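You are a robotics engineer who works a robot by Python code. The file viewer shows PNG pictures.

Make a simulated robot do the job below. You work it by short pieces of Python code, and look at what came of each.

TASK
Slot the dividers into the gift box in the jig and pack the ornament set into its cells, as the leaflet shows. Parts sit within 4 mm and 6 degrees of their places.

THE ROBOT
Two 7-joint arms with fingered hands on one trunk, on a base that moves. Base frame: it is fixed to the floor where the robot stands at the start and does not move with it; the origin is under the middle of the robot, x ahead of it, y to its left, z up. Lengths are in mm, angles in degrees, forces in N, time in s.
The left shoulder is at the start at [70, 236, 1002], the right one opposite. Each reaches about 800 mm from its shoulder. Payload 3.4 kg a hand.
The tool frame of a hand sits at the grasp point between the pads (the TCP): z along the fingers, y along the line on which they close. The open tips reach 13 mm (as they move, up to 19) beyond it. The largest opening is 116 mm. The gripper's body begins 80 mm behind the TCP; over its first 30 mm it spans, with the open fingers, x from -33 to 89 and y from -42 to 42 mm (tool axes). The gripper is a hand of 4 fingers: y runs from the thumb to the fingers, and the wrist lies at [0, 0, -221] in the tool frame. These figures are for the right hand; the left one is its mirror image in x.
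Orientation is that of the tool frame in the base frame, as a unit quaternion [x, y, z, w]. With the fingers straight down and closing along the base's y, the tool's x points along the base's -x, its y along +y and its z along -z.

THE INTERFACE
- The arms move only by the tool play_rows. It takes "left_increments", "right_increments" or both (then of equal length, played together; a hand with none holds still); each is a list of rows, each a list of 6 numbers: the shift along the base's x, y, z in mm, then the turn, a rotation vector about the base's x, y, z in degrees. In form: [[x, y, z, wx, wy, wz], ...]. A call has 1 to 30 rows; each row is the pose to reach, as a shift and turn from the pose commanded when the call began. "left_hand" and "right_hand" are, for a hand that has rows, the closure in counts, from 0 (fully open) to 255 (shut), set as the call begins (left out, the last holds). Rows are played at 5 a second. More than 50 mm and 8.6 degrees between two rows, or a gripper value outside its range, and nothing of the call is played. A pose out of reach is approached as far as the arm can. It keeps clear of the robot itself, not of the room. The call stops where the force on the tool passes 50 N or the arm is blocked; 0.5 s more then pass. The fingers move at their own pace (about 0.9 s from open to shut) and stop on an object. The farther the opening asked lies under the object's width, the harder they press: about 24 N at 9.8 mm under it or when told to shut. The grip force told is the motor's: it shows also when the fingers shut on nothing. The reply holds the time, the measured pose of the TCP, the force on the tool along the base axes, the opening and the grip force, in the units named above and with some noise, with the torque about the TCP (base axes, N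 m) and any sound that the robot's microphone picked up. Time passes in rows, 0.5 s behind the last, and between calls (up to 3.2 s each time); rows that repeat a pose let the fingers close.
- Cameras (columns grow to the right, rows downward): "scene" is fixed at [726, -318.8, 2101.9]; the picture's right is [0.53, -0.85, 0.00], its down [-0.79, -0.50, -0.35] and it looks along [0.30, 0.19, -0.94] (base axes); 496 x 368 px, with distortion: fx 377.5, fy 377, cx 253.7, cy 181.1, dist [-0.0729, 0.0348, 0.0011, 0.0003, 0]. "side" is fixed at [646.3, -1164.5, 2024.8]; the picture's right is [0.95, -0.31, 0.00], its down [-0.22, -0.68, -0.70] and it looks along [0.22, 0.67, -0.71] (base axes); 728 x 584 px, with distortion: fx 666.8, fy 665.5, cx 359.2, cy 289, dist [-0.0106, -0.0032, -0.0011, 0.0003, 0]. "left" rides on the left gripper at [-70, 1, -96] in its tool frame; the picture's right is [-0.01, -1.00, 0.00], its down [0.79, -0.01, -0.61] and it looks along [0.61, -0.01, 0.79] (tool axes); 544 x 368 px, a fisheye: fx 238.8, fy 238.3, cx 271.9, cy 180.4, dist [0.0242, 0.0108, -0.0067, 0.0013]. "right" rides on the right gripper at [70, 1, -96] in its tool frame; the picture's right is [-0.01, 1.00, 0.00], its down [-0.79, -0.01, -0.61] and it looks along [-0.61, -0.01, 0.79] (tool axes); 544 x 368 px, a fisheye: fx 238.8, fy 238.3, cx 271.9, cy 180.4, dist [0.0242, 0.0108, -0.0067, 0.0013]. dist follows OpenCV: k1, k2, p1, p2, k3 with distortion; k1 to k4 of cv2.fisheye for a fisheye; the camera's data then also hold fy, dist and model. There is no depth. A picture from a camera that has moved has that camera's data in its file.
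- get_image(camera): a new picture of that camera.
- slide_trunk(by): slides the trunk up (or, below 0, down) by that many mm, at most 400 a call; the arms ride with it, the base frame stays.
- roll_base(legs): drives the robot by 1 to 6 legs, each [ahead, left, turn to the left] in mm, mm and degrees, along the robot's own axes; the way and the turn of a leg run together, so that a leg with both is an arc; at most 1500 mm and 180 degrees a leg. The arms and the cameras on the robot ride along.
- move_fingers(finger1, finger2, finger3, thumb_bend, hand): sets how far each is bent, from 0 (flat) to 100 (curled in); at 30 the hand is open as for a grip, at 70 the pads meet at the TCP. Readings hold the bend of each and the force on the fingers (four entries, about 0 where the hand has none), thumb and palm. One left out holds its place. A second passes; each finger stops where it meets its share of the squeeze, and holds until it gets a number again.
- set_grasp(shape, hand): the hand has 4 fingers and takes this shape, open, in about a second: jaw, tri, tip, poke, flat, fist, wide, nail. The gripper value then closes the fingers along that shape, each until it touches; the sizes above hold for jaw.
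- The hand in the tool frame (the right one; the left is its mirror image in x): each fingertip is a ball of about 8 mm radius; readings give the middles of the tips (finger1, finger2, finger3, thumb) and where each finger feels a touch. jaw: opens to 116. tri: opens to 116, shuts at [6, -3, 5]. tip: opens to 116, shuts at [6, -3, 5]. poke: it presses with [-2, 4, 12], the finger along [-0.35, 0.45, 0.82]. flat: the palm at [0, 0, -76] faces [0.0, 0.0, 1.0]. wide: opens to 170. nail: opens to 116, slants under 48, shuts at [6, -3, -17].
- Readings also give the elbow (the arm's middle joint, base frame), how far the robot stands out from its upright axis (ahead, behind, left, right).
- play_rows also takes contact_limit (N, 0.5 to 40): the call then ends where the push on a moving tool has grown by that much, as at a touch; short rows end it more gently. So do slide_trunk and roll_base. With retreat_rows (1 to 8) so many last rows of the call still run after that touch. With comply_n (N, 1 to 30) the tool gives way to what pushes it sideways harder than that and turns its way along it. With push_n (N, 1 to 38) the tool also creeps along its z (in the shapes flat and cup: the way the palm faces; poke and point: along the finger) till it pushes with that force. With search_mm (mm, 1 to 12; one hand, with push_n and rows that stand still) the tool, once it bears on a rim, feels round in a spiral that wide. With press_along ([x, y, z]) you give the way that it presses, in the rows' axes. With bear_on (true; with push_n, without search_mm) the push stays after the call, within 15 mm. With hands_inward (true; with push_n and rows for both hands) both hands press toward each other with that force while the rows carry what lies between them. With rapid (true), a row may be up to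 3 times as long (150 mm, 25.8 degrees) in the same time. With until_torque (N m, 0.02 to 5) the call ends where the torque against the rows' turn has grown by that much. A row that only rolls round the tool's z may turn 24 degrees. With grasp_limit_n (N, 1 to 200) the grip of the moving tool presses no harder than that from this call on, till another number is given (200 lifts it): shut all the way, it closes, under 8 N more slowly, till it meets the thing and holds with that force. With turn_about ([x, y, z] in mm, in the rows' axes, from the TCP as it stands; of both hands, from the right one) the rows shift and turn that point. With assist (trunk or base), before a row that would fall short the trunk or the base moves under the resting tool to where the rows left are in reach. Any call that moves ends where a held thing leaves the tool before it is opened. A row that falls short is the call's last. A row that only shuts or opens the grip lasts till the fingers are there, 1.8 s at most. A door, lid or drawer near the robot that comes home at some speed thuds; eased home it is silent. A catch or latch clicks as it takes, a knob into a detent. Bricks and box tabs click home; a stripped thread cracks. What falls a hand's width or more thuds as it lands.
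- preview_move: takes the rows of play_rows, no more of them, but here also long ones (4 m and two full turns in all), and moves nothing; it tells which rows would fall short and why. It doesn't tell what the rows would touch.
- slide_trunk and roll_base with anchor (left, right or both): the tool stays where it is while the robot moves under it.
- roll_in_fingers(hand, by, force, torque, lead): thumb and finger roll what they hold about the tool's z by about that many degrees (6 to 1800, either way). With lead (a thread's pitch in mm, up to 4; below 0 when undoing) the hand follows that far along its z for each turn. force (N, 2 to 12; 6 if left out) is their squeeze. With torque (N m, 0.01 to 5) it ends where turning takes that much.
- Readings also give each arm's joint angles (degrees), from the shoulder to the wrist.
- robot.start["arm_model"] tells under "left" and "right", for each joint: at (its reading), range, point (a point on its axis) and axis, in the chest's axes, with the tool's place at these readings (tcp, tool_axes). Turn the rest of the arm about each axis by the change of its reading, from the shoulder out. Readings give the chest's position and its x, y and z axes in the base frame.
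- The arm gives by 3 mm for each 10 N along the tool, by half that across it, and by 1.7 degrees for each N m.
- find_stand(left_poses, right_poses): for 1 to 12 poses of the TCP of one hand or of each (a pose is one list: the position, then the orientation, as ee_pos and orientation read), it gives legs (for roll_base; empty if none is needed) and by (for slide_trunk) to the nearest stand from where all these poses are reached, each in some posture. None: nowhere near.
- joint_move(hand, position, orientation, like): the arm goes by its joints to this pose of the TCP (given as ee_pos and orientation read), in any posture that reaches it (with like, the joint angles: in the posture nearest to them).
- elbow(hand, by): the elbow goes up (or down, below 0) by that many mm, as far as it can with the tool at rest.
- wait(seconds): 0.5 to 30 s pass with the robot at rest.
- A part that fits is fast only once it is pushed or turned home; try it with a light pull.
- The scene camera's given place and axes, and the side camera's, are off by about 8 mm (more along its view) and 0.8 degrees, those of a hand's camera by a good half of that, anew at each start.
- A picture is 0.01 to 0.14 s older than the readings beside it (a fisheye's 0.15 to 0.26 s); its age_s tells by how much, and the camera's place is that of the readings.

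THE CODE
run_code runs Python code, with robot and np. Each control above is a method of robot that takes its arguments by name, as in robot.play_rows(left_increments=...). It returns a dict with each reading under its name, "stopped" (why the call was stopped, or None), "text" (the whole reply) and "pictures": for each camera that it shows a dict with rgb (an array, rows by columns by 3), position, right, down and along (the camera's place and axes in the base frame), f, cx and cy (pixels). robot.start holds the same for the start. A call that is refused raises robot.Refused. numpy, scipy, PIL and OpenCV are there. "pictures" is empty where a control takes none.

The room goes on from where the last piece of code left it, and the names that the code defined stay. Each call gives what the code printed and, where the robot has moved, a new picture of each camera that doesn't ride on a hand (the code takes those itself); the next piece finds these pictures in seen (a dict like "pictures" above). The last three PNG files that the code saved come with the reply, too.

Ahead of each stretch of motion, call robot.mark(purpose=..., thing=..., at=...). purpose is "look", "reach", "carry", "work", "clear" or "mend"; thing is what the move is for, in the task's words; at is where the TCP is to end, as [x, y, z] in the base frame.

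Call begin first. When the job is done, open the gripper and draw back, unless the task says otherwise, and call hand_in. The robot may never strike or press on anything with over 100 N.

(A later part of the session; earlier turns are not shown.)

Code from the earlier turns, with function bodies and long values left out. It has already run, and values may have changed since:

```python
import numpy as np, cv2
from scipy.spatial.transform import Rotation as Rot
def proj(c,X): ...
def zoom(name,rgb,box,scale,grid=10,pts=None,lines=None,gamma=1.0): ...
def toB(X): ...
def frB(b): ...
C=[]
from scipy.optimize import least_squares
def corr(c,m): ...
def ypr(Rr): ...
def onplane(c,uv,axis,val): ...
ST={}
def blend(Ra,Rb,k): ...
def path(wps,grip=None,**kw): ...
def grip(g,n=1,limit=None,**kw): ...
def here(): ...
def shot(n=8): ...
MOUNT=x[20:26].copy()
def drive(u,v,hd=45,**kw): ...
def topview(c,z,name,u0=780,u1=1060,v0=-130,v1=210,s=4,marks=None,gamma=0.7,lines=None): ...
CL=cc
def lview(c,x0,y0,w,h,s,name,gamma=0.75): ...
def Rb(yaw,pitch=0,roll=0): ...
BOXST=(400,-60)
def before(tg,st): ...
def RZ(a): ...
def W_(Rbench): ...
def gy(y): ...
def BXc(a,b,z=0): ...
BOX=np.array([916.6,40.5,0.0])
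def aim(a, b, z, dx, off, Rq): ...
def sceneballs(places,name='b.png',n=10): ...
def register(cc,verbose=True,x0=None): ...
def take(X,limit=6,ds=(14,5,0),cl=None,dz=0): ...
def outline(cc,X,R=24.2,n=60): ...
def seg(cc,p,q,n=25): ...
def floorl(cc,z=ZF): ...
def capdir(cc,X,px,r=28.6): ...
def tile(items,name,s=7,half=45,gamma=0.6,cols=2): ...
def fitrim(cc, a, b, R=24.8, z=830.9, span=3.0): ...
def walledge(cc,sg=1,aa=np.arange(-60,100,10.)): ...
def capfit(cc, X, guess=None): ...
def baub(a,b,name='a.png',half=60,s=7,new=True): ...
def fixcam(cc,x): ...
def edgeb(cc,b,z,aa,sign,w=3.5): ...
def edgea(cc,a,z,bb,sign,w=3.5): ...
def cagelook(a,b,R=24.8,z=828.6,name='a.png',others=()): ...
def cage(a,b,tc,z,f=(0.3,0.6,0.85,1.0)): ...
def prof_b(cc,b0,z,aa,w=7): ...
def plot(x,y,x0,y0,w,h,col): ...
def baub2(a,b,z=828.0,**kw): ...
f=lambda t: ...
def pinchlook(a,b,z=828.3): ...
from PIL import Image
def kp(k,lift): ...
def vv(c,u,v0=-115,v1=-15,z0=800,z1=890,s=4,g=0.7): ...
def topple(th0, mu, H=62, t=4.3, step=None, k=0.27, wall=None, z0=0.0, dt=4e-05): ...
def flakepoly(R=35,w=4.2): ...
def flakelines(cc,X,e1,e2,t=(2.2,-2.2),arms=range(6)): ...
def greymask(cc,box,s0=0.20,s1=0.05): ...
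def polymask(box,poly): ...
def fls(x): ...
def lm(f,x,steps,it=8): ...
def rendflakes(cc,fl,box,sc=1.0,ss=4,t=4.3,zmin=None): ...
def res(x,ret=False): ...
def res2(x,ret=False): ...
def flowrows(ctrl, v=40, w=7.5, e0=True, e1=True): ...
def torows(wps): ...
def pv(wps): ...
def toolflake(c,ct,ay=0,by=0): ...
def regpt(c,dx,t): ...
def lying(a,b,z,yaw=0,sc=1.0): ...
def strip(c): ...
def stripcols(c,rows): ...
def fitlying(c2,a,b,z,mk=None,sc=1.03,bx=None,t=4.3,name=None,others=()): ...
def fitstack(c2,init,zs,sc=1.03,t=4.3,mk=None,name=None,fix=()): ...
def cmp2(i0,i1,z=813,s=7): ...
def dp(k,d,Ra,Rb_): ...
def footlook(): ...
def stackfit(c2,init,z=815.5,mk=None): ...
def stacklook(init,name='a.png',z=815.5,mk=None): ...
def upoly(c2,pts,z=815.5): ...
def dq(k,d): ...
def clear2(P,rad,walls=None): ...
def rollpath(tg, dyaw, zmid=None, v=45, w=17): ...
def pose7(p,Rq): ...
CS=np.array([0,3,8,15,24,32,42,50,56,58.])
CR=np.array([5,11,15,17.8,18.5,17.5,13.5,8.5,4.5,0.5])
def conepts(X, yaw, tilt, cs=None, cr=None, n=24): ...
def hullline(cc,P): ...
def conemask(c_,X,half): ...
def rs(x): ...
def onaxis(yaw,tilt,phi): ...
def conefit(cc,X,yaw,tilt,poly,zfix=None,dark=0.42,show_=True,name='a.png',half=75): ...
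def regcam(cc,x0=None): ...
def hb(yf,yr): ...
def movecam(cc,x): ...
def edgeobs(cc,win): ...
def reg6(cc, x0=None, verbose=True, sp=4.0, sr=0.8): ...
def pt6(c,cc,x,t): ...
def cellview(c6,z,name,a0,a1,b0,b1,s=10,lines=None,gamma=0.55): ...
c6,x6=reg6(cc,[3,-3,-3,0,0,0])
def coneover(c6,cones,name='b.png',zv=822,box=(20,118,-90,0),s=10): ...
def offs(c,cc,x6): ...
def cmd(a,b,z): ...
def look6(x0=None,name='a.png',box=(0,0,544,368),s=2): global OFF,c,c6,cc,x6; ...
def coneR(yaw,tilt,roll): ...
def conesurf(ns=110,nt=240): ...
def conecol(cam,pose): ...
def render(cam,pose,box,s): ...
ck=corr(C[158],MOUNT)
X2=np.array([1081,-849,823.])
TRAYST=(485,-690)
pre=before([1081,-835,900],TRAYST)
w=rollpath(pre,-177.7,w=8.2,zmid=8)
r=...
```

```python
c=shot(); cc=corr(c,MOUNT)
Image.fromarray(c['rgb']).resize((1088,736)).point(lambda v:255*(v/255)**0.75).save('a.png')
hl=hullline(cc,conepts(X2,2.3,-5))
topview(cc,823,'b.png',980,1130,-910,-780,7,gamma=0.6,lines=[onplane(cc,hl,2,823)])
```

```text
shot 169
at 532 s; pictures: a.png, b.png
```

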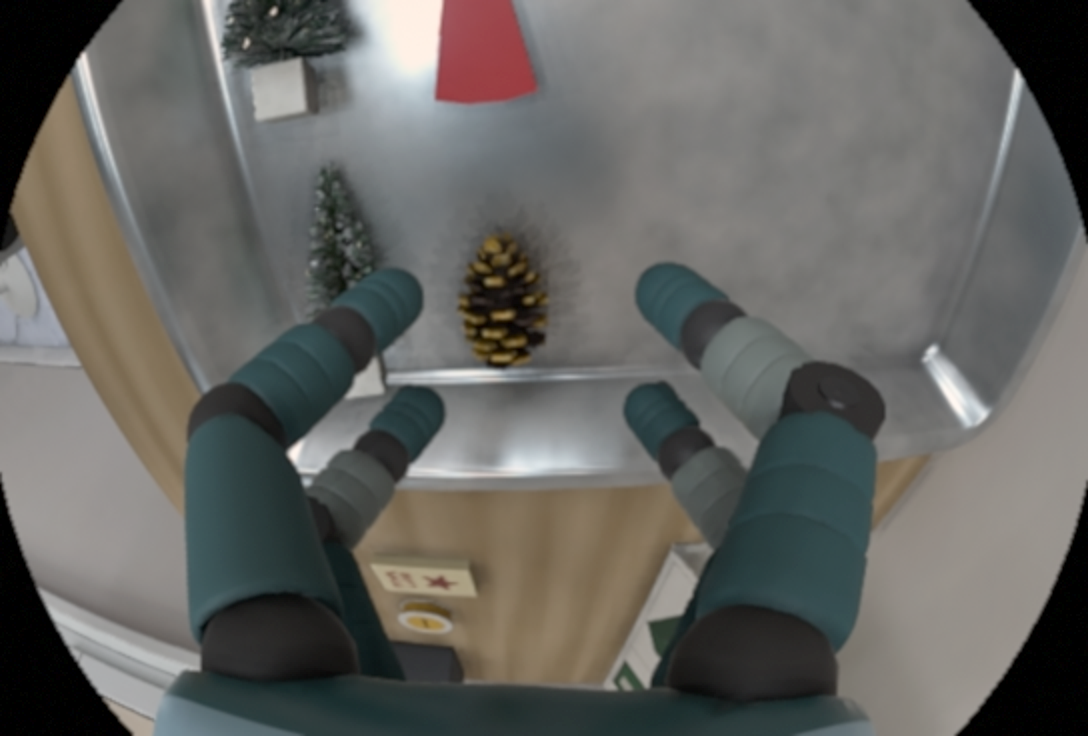

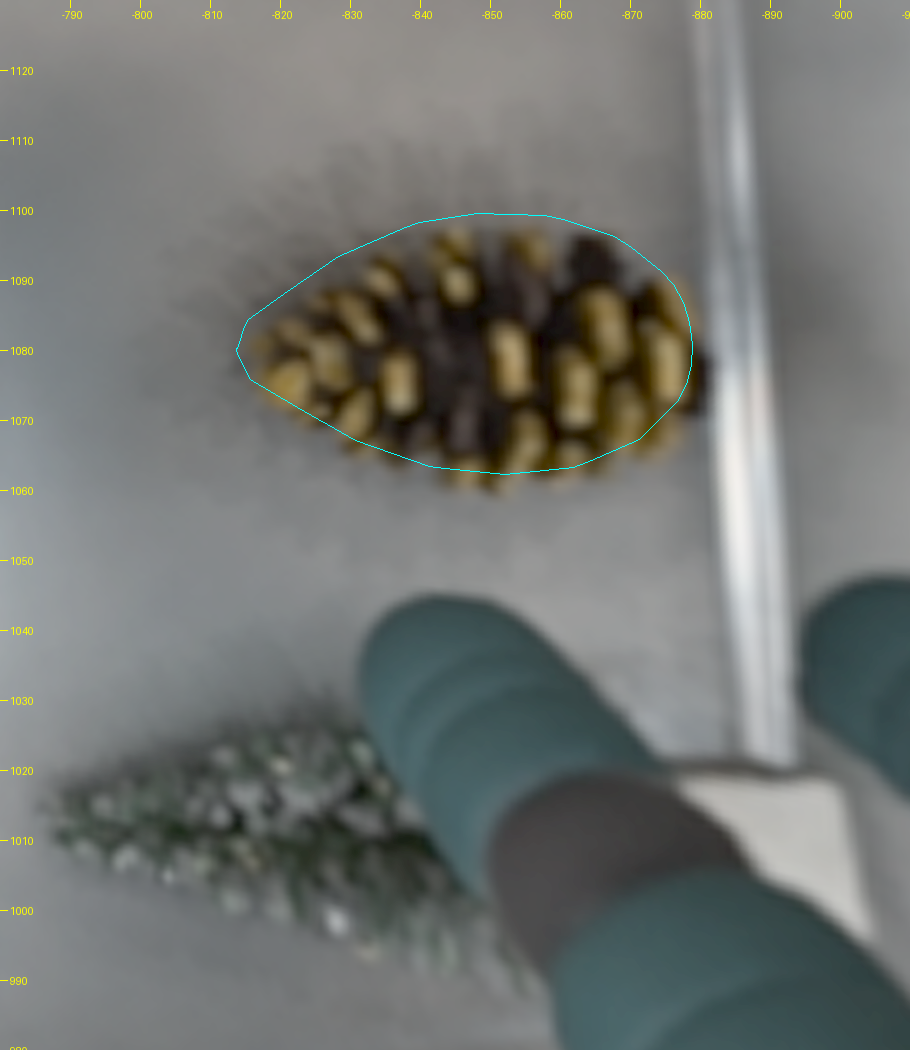

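```python
X2=np.array([1078.7,-851,823.]); Rp=onaxis(2.0,-5,1.5); off2=np.array([-1.0,0,7.0]); g2=X2-Rp.apply(off2); print(g2)
tg=g2+[0,0,26]
w=flowrows([(tg+[1,2,20],W_(Rp)),(tg,W_(Rp))],v=22,w=6)
r=path(w,grip=gy(29))
```

```text
[1078.8 -849.4  829.9]
t 533.4 stop None | est [1078.2 -849.6  856.8] [-87.81, -1.44, -4.89] meas [1078.  -849.7  857.1] F [-0.6  0.   0.5] M [-0.01, -0.02, 0.01] gap 42.6 grip 0.1 ff [0.0, 0.0, 0.0, 0.0, 0.1, 0.0]
   tips [[19.2, 29.4, 3.4], [-18.5, 28.7, 5.5], [-19.1, -28.5, 4.6], [17.6, -29.0, 5.1]] q [34.4, 114.1, -61.8, 109.7, 99.3, -65.3, 43.0] chest 1141.2 base [ 491.9 -675. ] 45.7
at 533 s; pictures: scene, side
```

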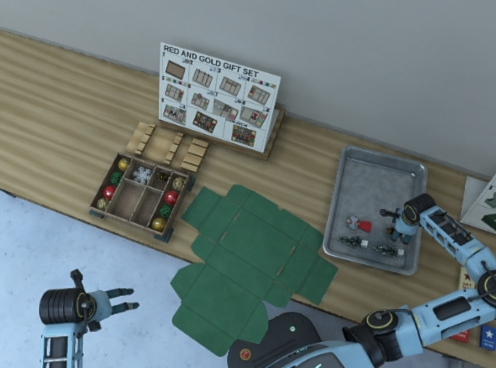

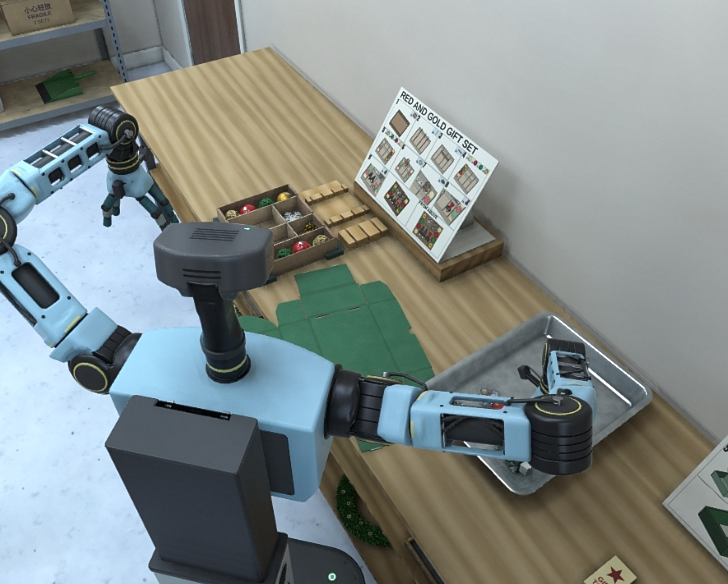

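```python
c=shot(); cc=corr(c,MOUNT)
hl=hullline(cc,conepts(X2,2.3,-5))
zoom('a.png',c['rgb'],(190,90,350,230),7,grid=10,gamma=0.65,lines=[hl])
cp_=corr(C[169],MOUNT); zoom('b.png',cp_['rgb'],(200,100,310,200),10,grid=10,gamma=0.65,lines=[hullline(cp_,conepts(X2,2.3,-5))])
```

```text
shot 170
at 533 s; pictures: a.png, b.png
```

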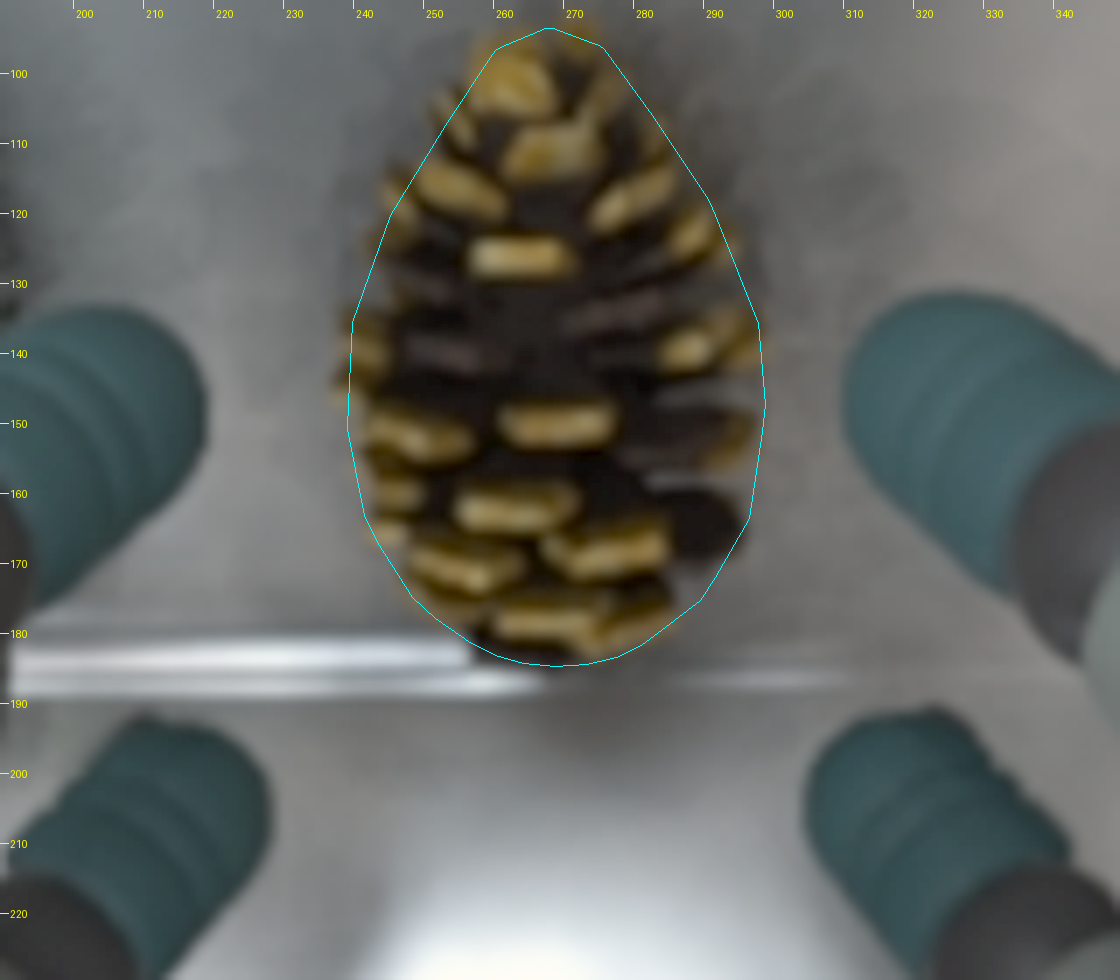

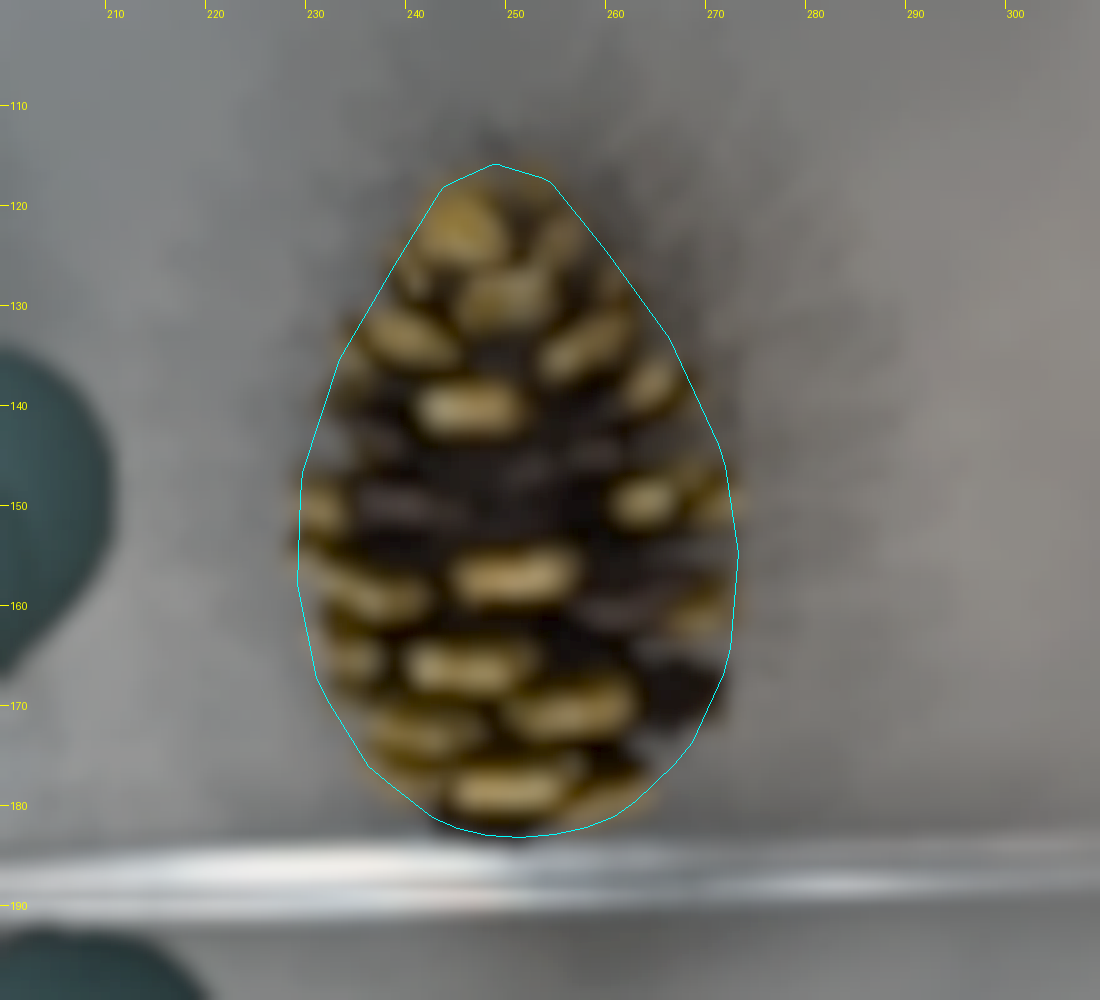

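```python
X2=np.array([1078.5,-850.5,821.3]); Rp=onaxis(2.0,-5,5); off2=np.array([-1.0,0,6.0]); g2=X2-Rp.apply(off2); print(g2)
h=here(); R0=ST['cR']
w=[(h+(g2-h)*k,blend(R0,W_(Rp),min(1,k*1.6))) for k in (0.15,0.42,0.7,0.9,1.0)]
r=path(w)
if not r['stopped'] and max(r['right_finger forces'])<0.5:
    r=grip(255,n=1,limit=6)
```

```text
[1079.  -849.   827.2]
t 534.9 stop None | est [1079.2 -849.   828.7] [-87.99, -4.64, -5.22] meas [1079.3 -849.1  829.4] F [ 0.2 -0.  -0.3] M [0.02, 0.01, -0.01] gap 42.6 grip 0.1 ff [0.0, 0.1, 0.1, 0.1, 0.0, 0.0]
   tips [[19.2, 29.4, 3.4], [-18.5, 28.7, 5.5], [-19.1, -28.5, 4.6], [17.6, -29.0, 5.1]] q [32.4, 108.6, -62.4, 104.8, 99.0, -66.0, 42.3] chest 1141.2 base [ 491.9 -675. ] 45.7
t 536.3 stop None | est [1079.2 -849.1  829. ] [-88.0, -4.62, -5.22] meas [1079.3 -849.1  829.5] F [-1.  -0.2  1.1] M [0.0, 0.0, 0.0] gap 22.3 grip 6.3 ff [4.5, 5.5, 4.6, 0.0, 5.3, 0.1]
   tips [[18.9, 19.9, 4.1], [-18.5, 18.5, 5.1], [-19.0, -20.7, 4.2], [18.4, -16.5, 3.8]] q [32.4, 108.7, -62.4, 104.8, 99.0, -66.0, 42.3] chest 1141.2 base [ 491.9 -675. ] 45.7
at 536 s; pictures: scene, side
```

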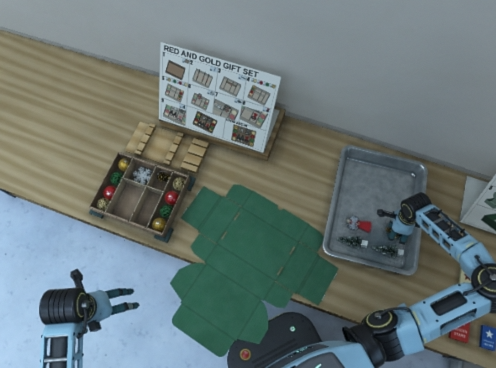

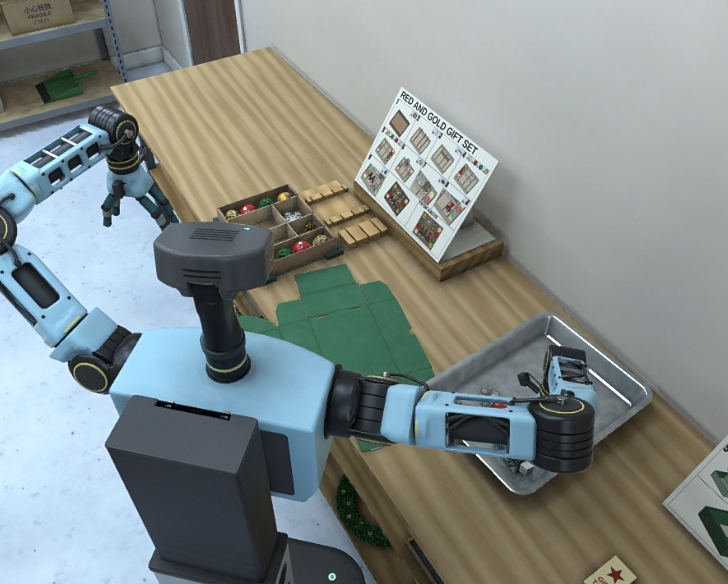

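```python
c=shot(); cc=corr(c,MOUNT)
hl=hullline(cc,conepts(X2,2.3,-5))
zoom('a.png',c['rgb'],(190,90,350,240),7,grid=10,gamma=0.65,lines=[hl])
print(c['tips'])
```

```text
shot 171
[[ 18.9  19.9   4.1]
 [-18.5  18.5   5.1]
 [-19.  -20.7   4.2]
 [ 18.4 -16.5   3.8]]
at 536 s; pictures: a.png
```

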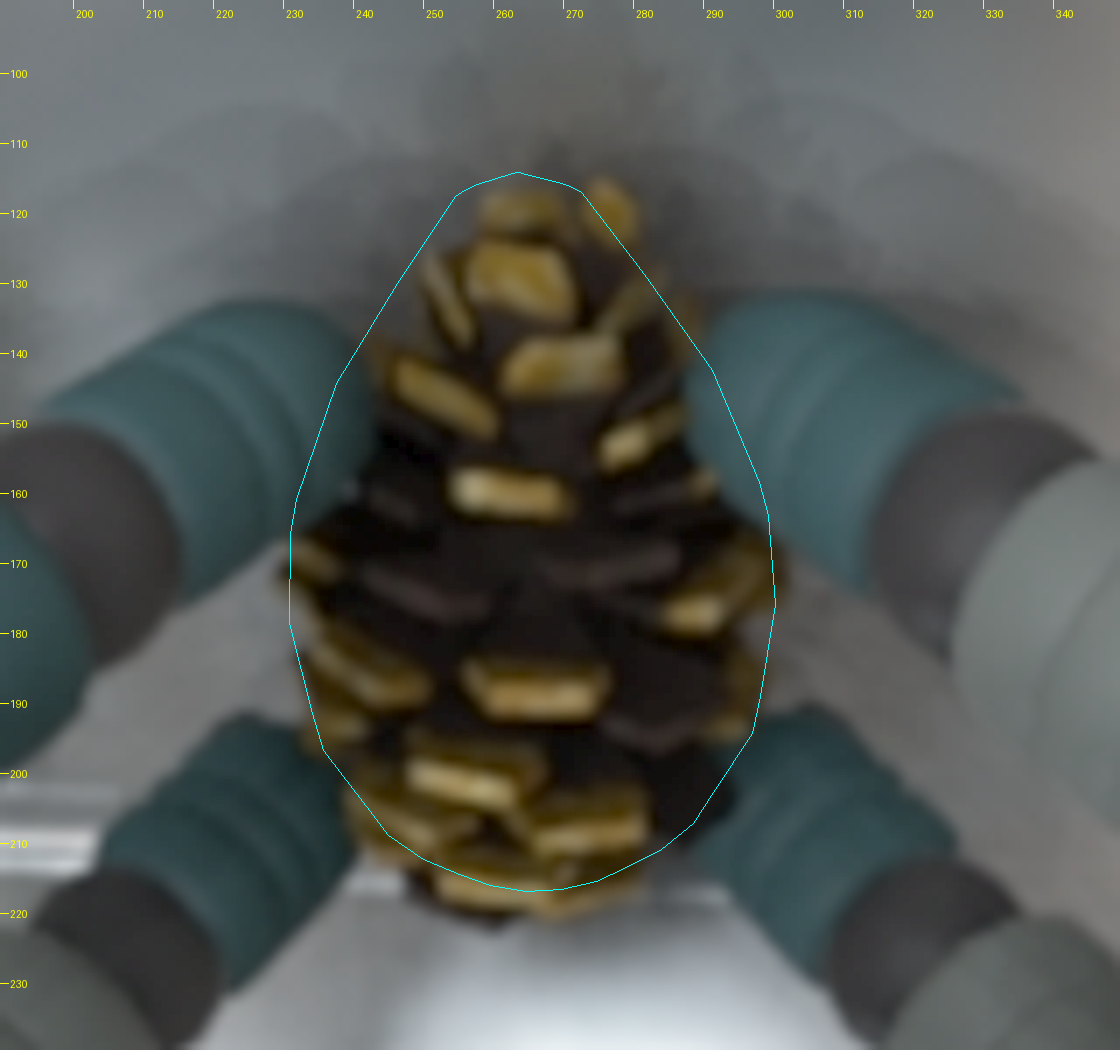

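```python
Xt=np.array([-2.5,0.2,7.0])
robot.mark(purpose='carry',thing='pine cone',at=frB(BXc(49.6,-45,866)).tolist())
h=here(); pre=before(BXc(52,-45,900),BOXST); print(pre)
n=26; ks=np.cumsum([0,0,0.35,0.75]+[1]*20+[0.7,0.3]); ks=ks/ks[-1]
zs=np.interp(np.arange(n),[0,1,2,3,4,5,6,8,25],[h[2]+5,h[2]+16,h[2]+32,h[2]+47,h[2]+59,h[2]+67,h[2]+72,903,900])
km=np.r_[0,0,0,ks[2:-1]]; km=(km/km[-1])
w=[(np.r_[h[:2]+(pre[:2]-h[:2])*km[i],zs[i]],W_(onaxis(2+177*ks[i],-5,5-7*ks[i]))) for i in range(n)]
pv(w)
r=path(w)
if not r['stopped'] and np.linalg.norm(toB(ST['m'])-pre)<6:
    r=drive(*BOXST)
```

```text
[1060.5 -619.5  900. ]
26 every row is in reach
t 542.0 stop None | est [1061.8 -619.1  899.3] [88.79, -1.85, 4.92] meas [1062.3 -619.   899. ] F [-0.4  0.8 -0.7] M [-0.01, -0.03, -0.04] gap 21.5 grip 5.7 ff [4.5, 6.2, 5.5, 0.0, 4.9, 0.0]
   tips [[19.4, 18.4, 3.8], [-18.5, 18.7, 4.3], [-19.0, -20.7, 4.2], [18.4, -16.5, 3.8]] q [41.9, 76.6, -39.9, 107.8, 84.5, -91.3, -106.4] chest 1140.9 base [ 491.9 -675. ] 45.7
t 546.4 stop None | est [966.4 -10.6 898.2] [88.4, -1.82, 5.12] meas [966.4 -10.6 898.2] F [ 0.3 -0.2 -1.1] M [-0.01, -0.02, -0.01] gap 21.3 grip 5.9 ff [5.0, 5.6, 5.6, 0.0, 5.1, 0.0]
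   tips [[19.4, 18.4, 3.8], [-18.5, 18.7, 4.3], [-19.0, -20.7, 4.2], [18.8, -17.3, 5.4]] q [41.8, 76.6, -39.9, 107.8, 84.6, -91.2, -106.9] chest 1141.5 base [394.8 -58.5] 45.3
at 546 s; pictures: scene, side
```

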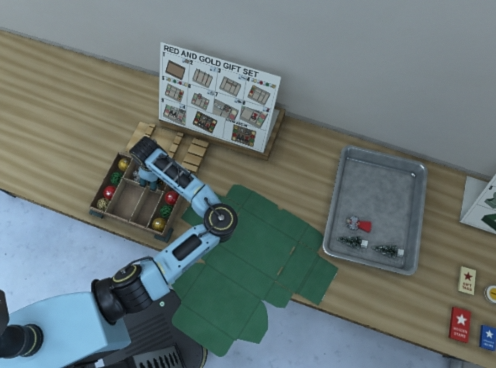

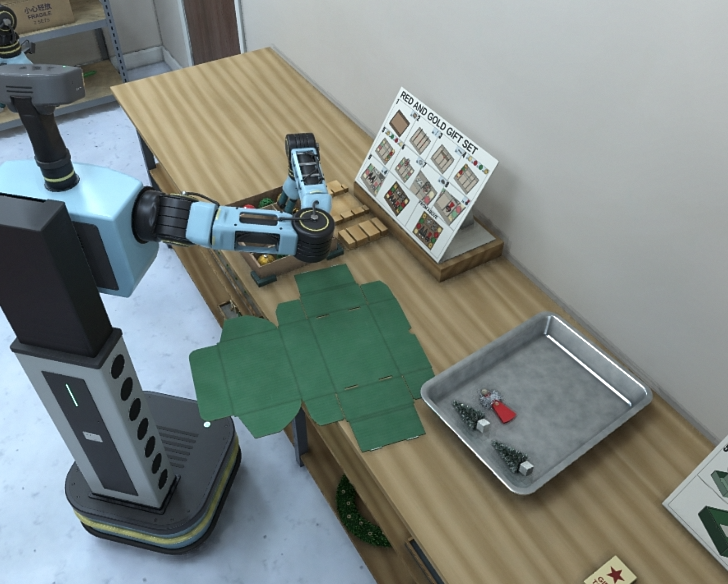

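```python
look6([2,-4,-2,0,0,0])
Xw=toB(c['p']+c['R'].apply(Xt)); print(pt6(c,cc,x6,Xt), ypr(c['R']))
def handcone(c,cc,Xt,dyaw=0,dtilt=0):
    Rl=Rot.from_euler('z',dyaw,degrees=True)*Rot.from_euler('y',dtilt,degrees=True); t=np.linspace(0,2*np.pi,24,endpoint=False)
    P=np.vstack([np.c_[np.full(24,s-24),r_*np.cos(t),r_*np.sin(t)] for s,r_ in zip(CS,CR)]); return hullline(cc,toB(c['p']+c['R'].apply(Rl.apply(P)+Xt)))
zoom('b.png',c['rgb'],(190,90,350,240),7,grid=10,gamma=0.65,lines=[handcone(c,cc,Xt,4.3)])
```

```text
shot 172
   reg6 [0.78, -2.22, -1.31, 0.36, -0.15, -0.01] {'a-108': (48, 0.1), 'a28': (26, -0.1), 'a108': (46, -0.0), 'b-81': (65, -0.2), 'b-14': (25, 0.2)} rms 0.31
tcp [ 50.8 -52.7 897.4] OFF [ 1.  -1.7 -0.8]
tips [[31.7, -71.2, 892.3], [32.5, -33.4, 895.4], [71.9, -33.9, 894.3], [67.4, -71.3, 889.7]]
[ 50.4 -49.6 890.7] [88.4, -1.82, 5.12]
at 546 s; pictures: a.png, b.png
```

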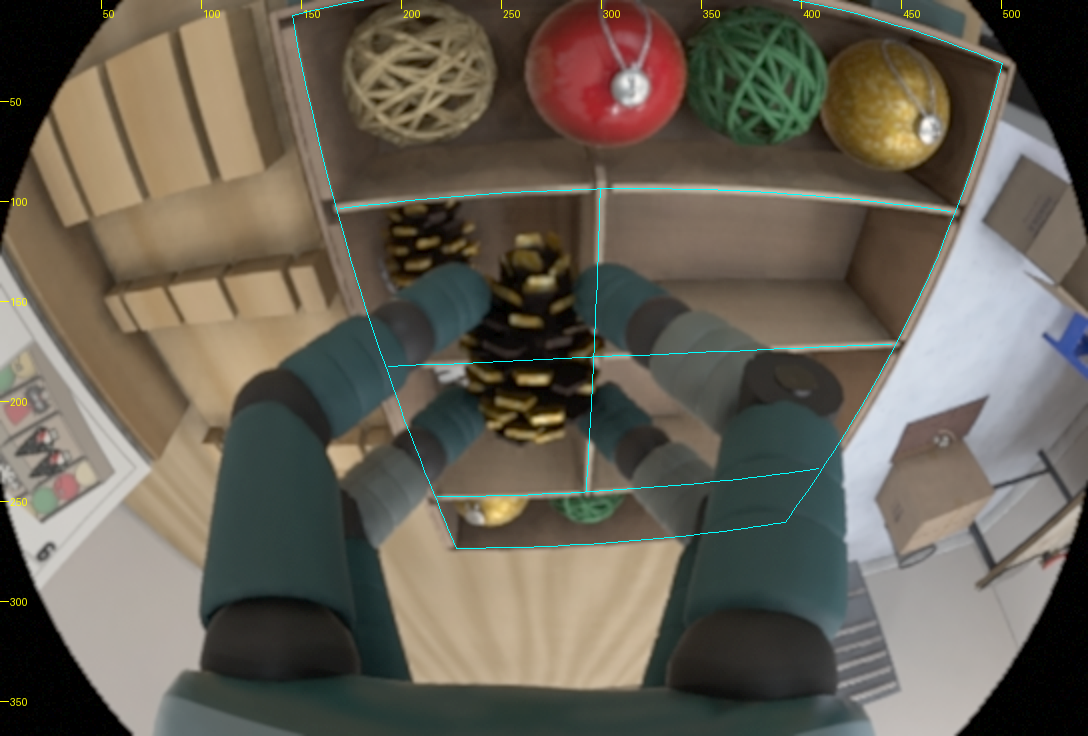

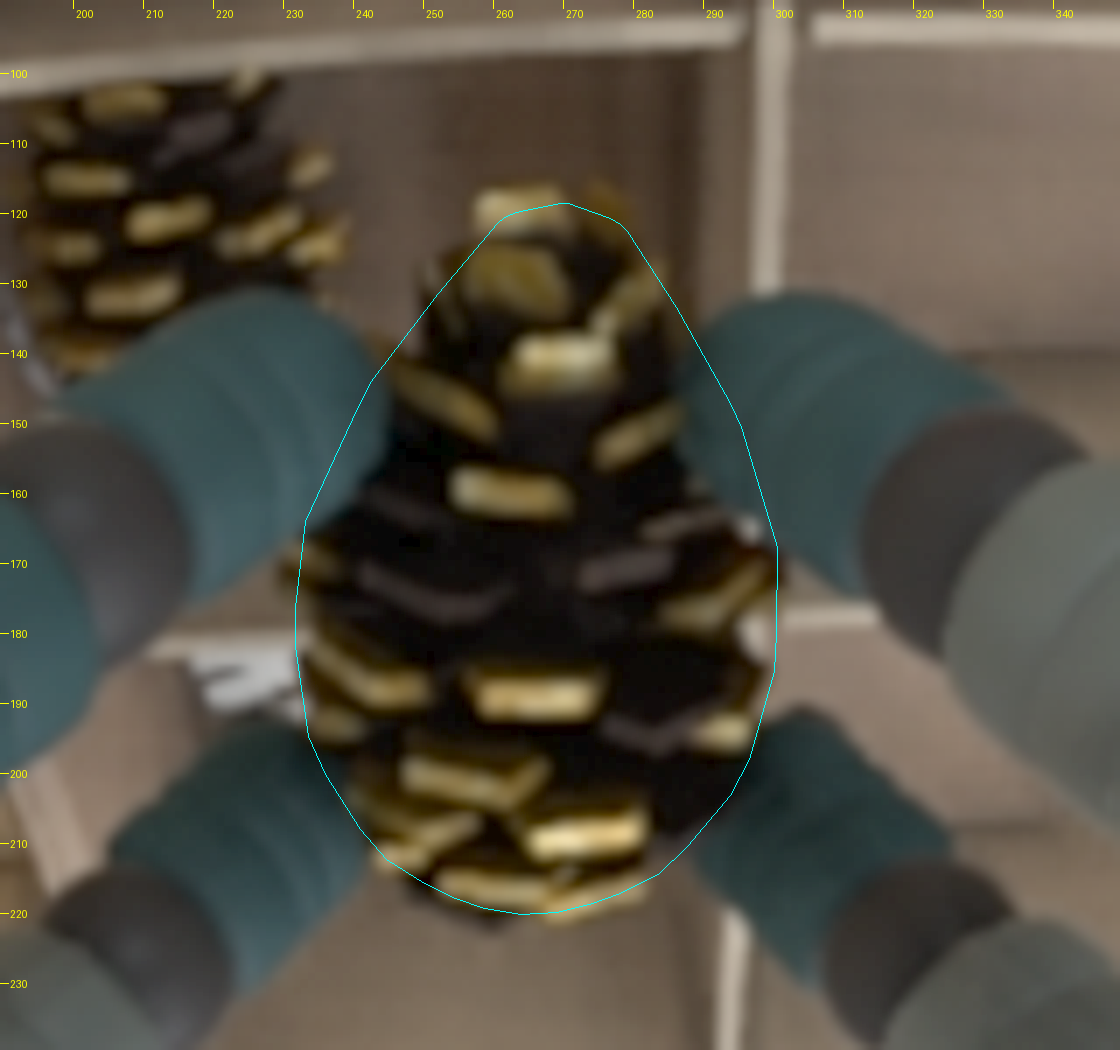

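```python
Xt=np.array([-2.3,-0.3,6.3]); res={}
for phi in (0,-5,-10,-15):
    Rq=onaxis(183.3,-5,phi); best=None
    for z in np.arange(875,825,-0.5):
        cl=[clear2(Rq.apply(H[:,:3]-Xt)+[50.3,-44,z],H[:,3]-0.5) for H in (hb(18,19.7),hb(25,25))]
        if np.min(cl)<0.8: break
        best=(z,np.min(cl,0).tolist())
    print(phi,best); res[phi]=best[0]
Rq=onaxis(183.3,-5,-10); ZR=res[-10]
tg=cmd(*(np.array([50.3,-44,ZR+7])-Rq.apply(Xt))); print(tg,here())
h=here(); R0=ST['cR']
w=[(h+(tg-h)*k,blend(R0,W_(Rq),min(1,k*1.2))) for k in (0.12,0.38,0.68,0.9,1.0)]
r=path(w)
```

```text
0 (np.float64(862.0), [23.0, 102.1, 160.3, 67.3, 99.0, 7.9, 7.9, 0.8])
-5 (np.float64(860.0), [17.9, 106.2, 160.0, 67.2, 98.5, 4.9, 7.8, 1.0])
-10 (np.float64(858.0), [12.2, 110.6, 159.6, 67.1, 98.1, 2.9, 7.7, 0.8])
-15 (np.float64(856.5), [6.6, 115.4, 158.0, 67.0, 97.8, 2.2, 7.6, 1.0])
[966.8  -4.6 871.8] [966.4 -10.6 898.2]
t 548.0 stop None | est [966.7  -4.9 873. ] [93.28, -10.12, 4.44] meas [966.7  -5.  873.3] F [0.3 0.1 0.4] M [0.01, -0.02, 0.0] gap 21.2 grip 5.9 ff [5.0, 5.5, 5.4, 0.0, 5.1, 0.0]
   tips [[19.4, 18.4, 3.8], [-18.5, 18.7, 4.3], [-19.0, -20.7, 4.2], [18.8, -17.3, 5.4]] q [42.3, 70.4, -41.3, 97.9, 87.1, -94.5, -117.1] chest 1141.5 base [394.8 -58.5] 45.3
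at 548 s; pictures: scene, side
```

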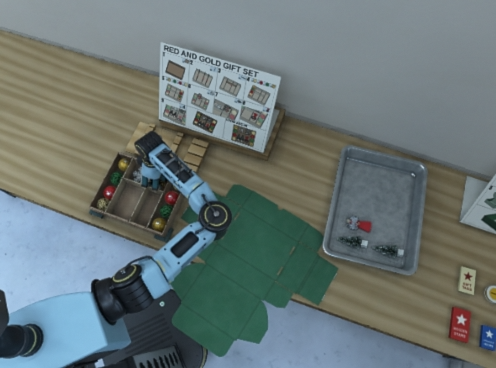

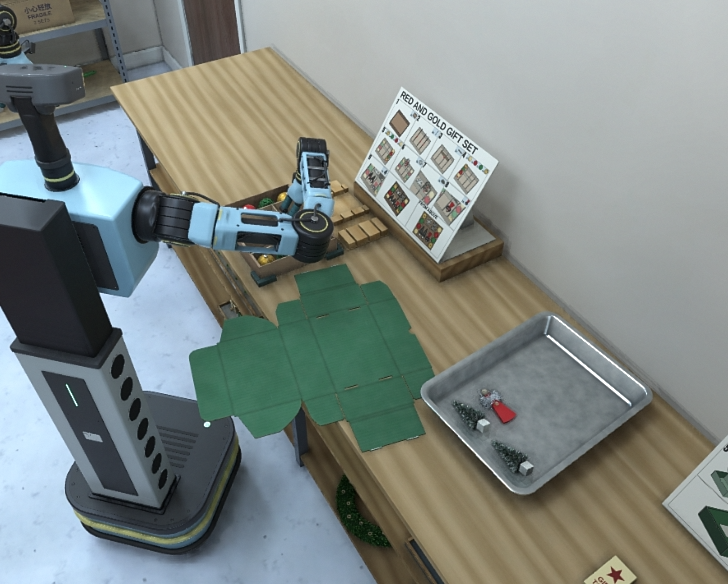

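```python
look6(box=(140,60,400,260),s=4)
print(pt6(c,cc,x6,Xt), pt6(c,cc,x6,Xt+Rot.from_euler('z',3.3,degrees=True).apply([34,0,0])), ypr(c['R']))
```

```text
shot 173
   reg6 [2.02, -1.56, -1.96, 0.19, 0.03, 0.11] {'a-108': (43, 0.1), 'a28': (38, -0.2), 'a108': (45, 0.1), 'b-142': (3, 0.1), 'b-81': (61, -0.1), 'b-14': (15, 0.1)} rms 0.26
tcp [ 51.9 -46.7 871.3] OFF [ 1.8 -1.4 -1.3]
tips [[34.3, -67.0, 869.0], [31.7, -29.3, 872.0], [70.4, -26.0, 865.4], [69.1, -63.7, 861.4]]
[ 51.  -43.9 865.3] [ 51.  -77.8 862.6] [93.28, -10.12, 4.44]
at 548 s; pictures: a.png
```

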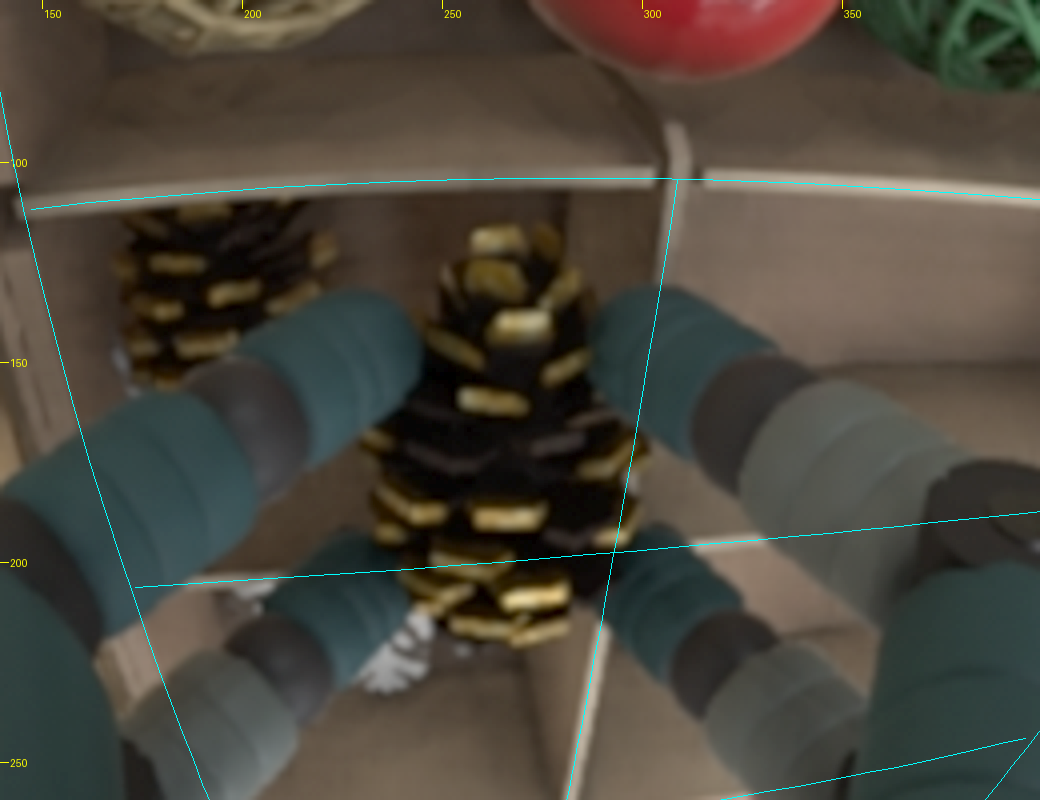

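```python
h=here(); R0=ST['cR']; tg=h+[-0.5,0.7,-6.8]
r=path([(h+(tg-h)*k,R0) for k in (0.45,0.85,1.0)])
if not r['stopped'] and max(r['right_finger forces'])<8:
    robot.mark(purpose='clear',thing='pine cone',at=frB(cmd(45,-8,890)).tolist())
    h=here()
    w=[(h,R0)]*3+[(h+[0,0,4],R0),(h+[0,4,13],blend(R0,W_(Rb(90,0,0)),0.3)),(h+[-2,16,22],blend(R0,W_(Rb(90,0,0)),0.65)),(h+[-4,30,26],blend(R0,W_(Rb(90,0,0)),0.9)),(h+[-5,36,27],W_(Rb(90,0,0)))]
    r=path(w,grip=gy(26))
```

```text
t 549.3 stop None | est [966.7  -5.1 866. ] [93.23, -10.09, 4.45] meas [966.9  -5.5 866. ] F [-0.1 -0.5  0.2] M [0.04, -0.03, -0.02] gap 21.4 grip 6.4 ff [4.9, 6.5, 5.7, 0.1, 6.4, 0.1]
   tips [[19.4, 18.4, 3.8], [-18.5, 18.8, 4.3], [-19.0, -20.7, 4.2], [16.9, -17.0, 4.3]] q [41.7, 70.2, -41.7, 97.6, 86.6, -93.6, -117.3] chest 1141.5 base [394.8 -58.5] 45.3
t 552.0 stop None | est [960.3  31.5 892.8] [90.08, -0.12, -0.04] meas [959.7  31.6 892.8] F [ 1.   0.5 -0.1] M [-0.01, -0.01, 0.01] gap 36.8 grip 0.1 ff [0.0, 0.0, 0.1, 0.0, 0.1, 0.1]
   tips [[19.6, 26.9, 5.1], [-19.6, 27.4, 5.0], [-18.8, -25.8, 4.2], [18.2, -25.5, 4.7]] q [48.9, 63.0, -44.4, 103.3, 74.8, -101.2, -103.2] chest 1141.5 base [394.8 -58.5] 45.3
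at 552 s; pictures: scene, side
```

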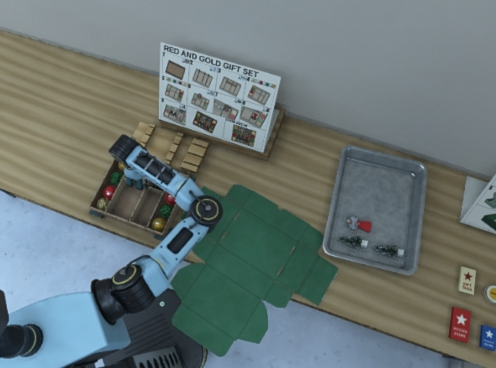

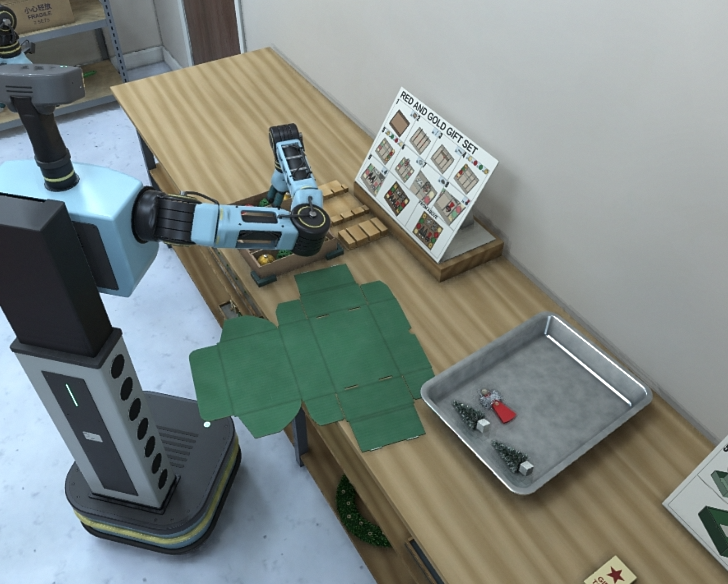

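```python
look6(box=(150,0,370,160),s=5)
coneover(c6,[(90.3,-44.5,820.5,180,-3),(49.6,-44.5,820.5,180,-3)])
```

```text
shot 174
   reg6 [1.2, -3.31, -2.63, 0.38, 0.1, 0.17] {'a-108': (42, 0.0), 'a28': (68, -0.1), 'a108': (40, 0.1), 'b-81': (63, -0.0), 'b-14': (38, 0.1), 'b81': (17, -0.0)} rms 0.23
tcp [ 44.5 -11.6 890.7] OFF [ 0.1 -2.6 -2.2]
tips [[17.7, -31.3, 885.5], [17.0, 7.9, 885.9], [70.2, 7.3, 886.5], [70.1, -29.7, 885.8]]
at 552 s; pictures: a.png, b.png
```

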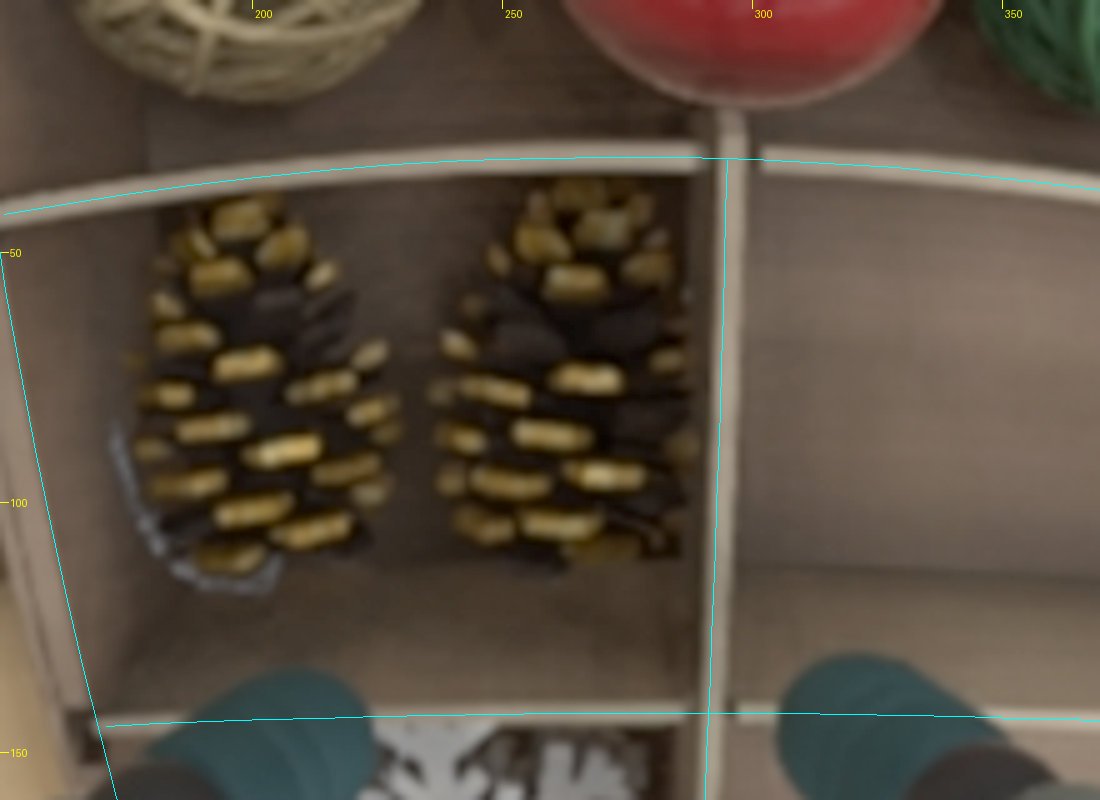

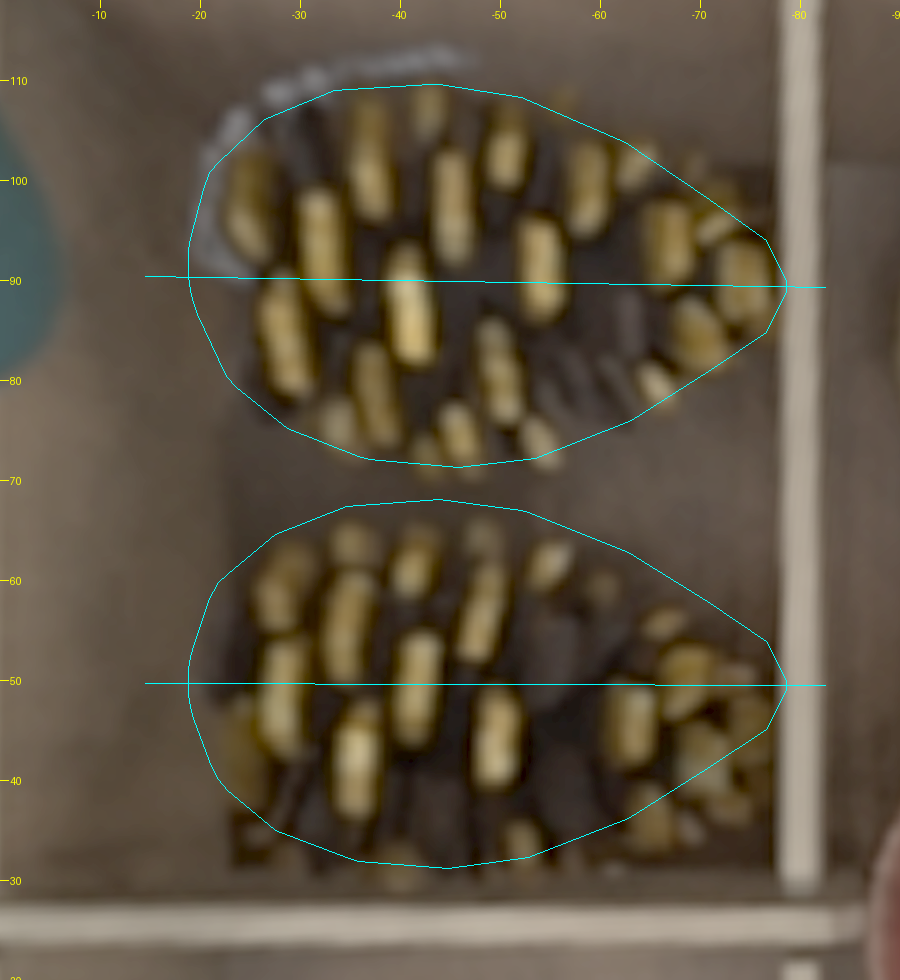

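```python
pk={-13:(283,695),-5:(357,760),-8:(350,625),0:(418,688),8:(497,737),5:(483,612),-3:(415,566),10:(548,566),21:(630,724),26:(688,680),29:(703,757),-16:(283,590),-18:(243,745),24:(655,817),11:(523,838),-2:(400,868),23:(665,622),34:(745,715),-11:(353,543),2:(483,537)}
def px2uv(cam,x,y,zv=822,a1=118,b1=0,s=10): return proj(cam,frB([BXc(a1-y/s,b1-x/s,zv)]))[0]
I2=np.array(list(pk)); UV2=np.array([px2uv(c6,*pk[i]) for i in I2])
def scales(m,pose,I):
    a,b,z,yaw,tilt,th=pose; t=I/25.
    s=m[0]*t+m[1]*t**2; r_=m[2]+m[3]*t+m[4]*t**2+m[5]*t**3; an=np.radians(th-137.508*I*1.0)
    ax=RZ(yaw).apply([0,np.cos(np.radians(tilt)),np.sin(np.radians(tilt))]); e1=RZ(yaw).apply([-1,0,0]); e2=np.cross(RZ(yaw).apply([1,0,0]),ax)
    n=np.cos(an)[:,None]*e2+np.sin(an)[:,None]*e1
    return np.array([a,b,z])+s[:,None]*ax+r_[:,None]*n,n
print((-137.508*np.array([5,8,13])+180)%360-180)
def f(x):
    P,_=scales(x[:6],[x[6],x[7],820.5,x[8],x[9],x[10]],I2); return np.r_[(proj(c6,frB(P+[BOX[0],BOX[1],0]))-UV2).ravel(),(x[9]+4)/3]
s=least_squares(f,[22,0,18,0,-5,0,47.5,-45,173,-4,5],loss='soft_l1'); print(s.x.round(2),np.sqrt(np.mean(s.fun**2))); print(np.c_[I2,s.fun[:-1].reshape(-1,2)].round(1).tolist())
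J=s.jac; print(np.sqrt(np.diag(np.linalg.inv(J.T@J))).round(2)*np.sqrt(np.mean(s.fun**2)))
```

```text
[ 32.5 -20.1  12.4]
[ 23.3  -0.5  15.8  -0.5  -8.7   3.1  48.3 -44.3 173.4  -4.6   3.9] 0.8094106431719436
[[-13.0, 0.4, -0.3], [-5.0, 0.9, -0.5], [-8.0, -1.1, 0.6], [0.0, -1.2, 0.1], [8.0, 1.4, 0.2], [5.0, -1.4, -0.2], [-3.0, -1.6, -0.2], [10.0, 0.7, -0.0], [21.0, 0.2, 0.1], [26.0, -0.4, 0.7], [29.0, 0.7, 0.2], [-16.0, 0.1, 0.3], [-18.0, 0.1, -0.0], [24.0, -1.6, 0.6], [11.0, 0.5, -0.4], [-2.0, -2.6, -0.7], [23.0, -0.3, -0.1], [34.0, 1.0, -1.0], [-11.0, 0.4, 0.3], [2.0, 1.2, 0.0]]
[0.3 0.4 0.5 1.1 1.5 2.  0.4 0.3 0.6 1.5 2.4]
at 552 s; pictures: none, as the robot has not moved
```

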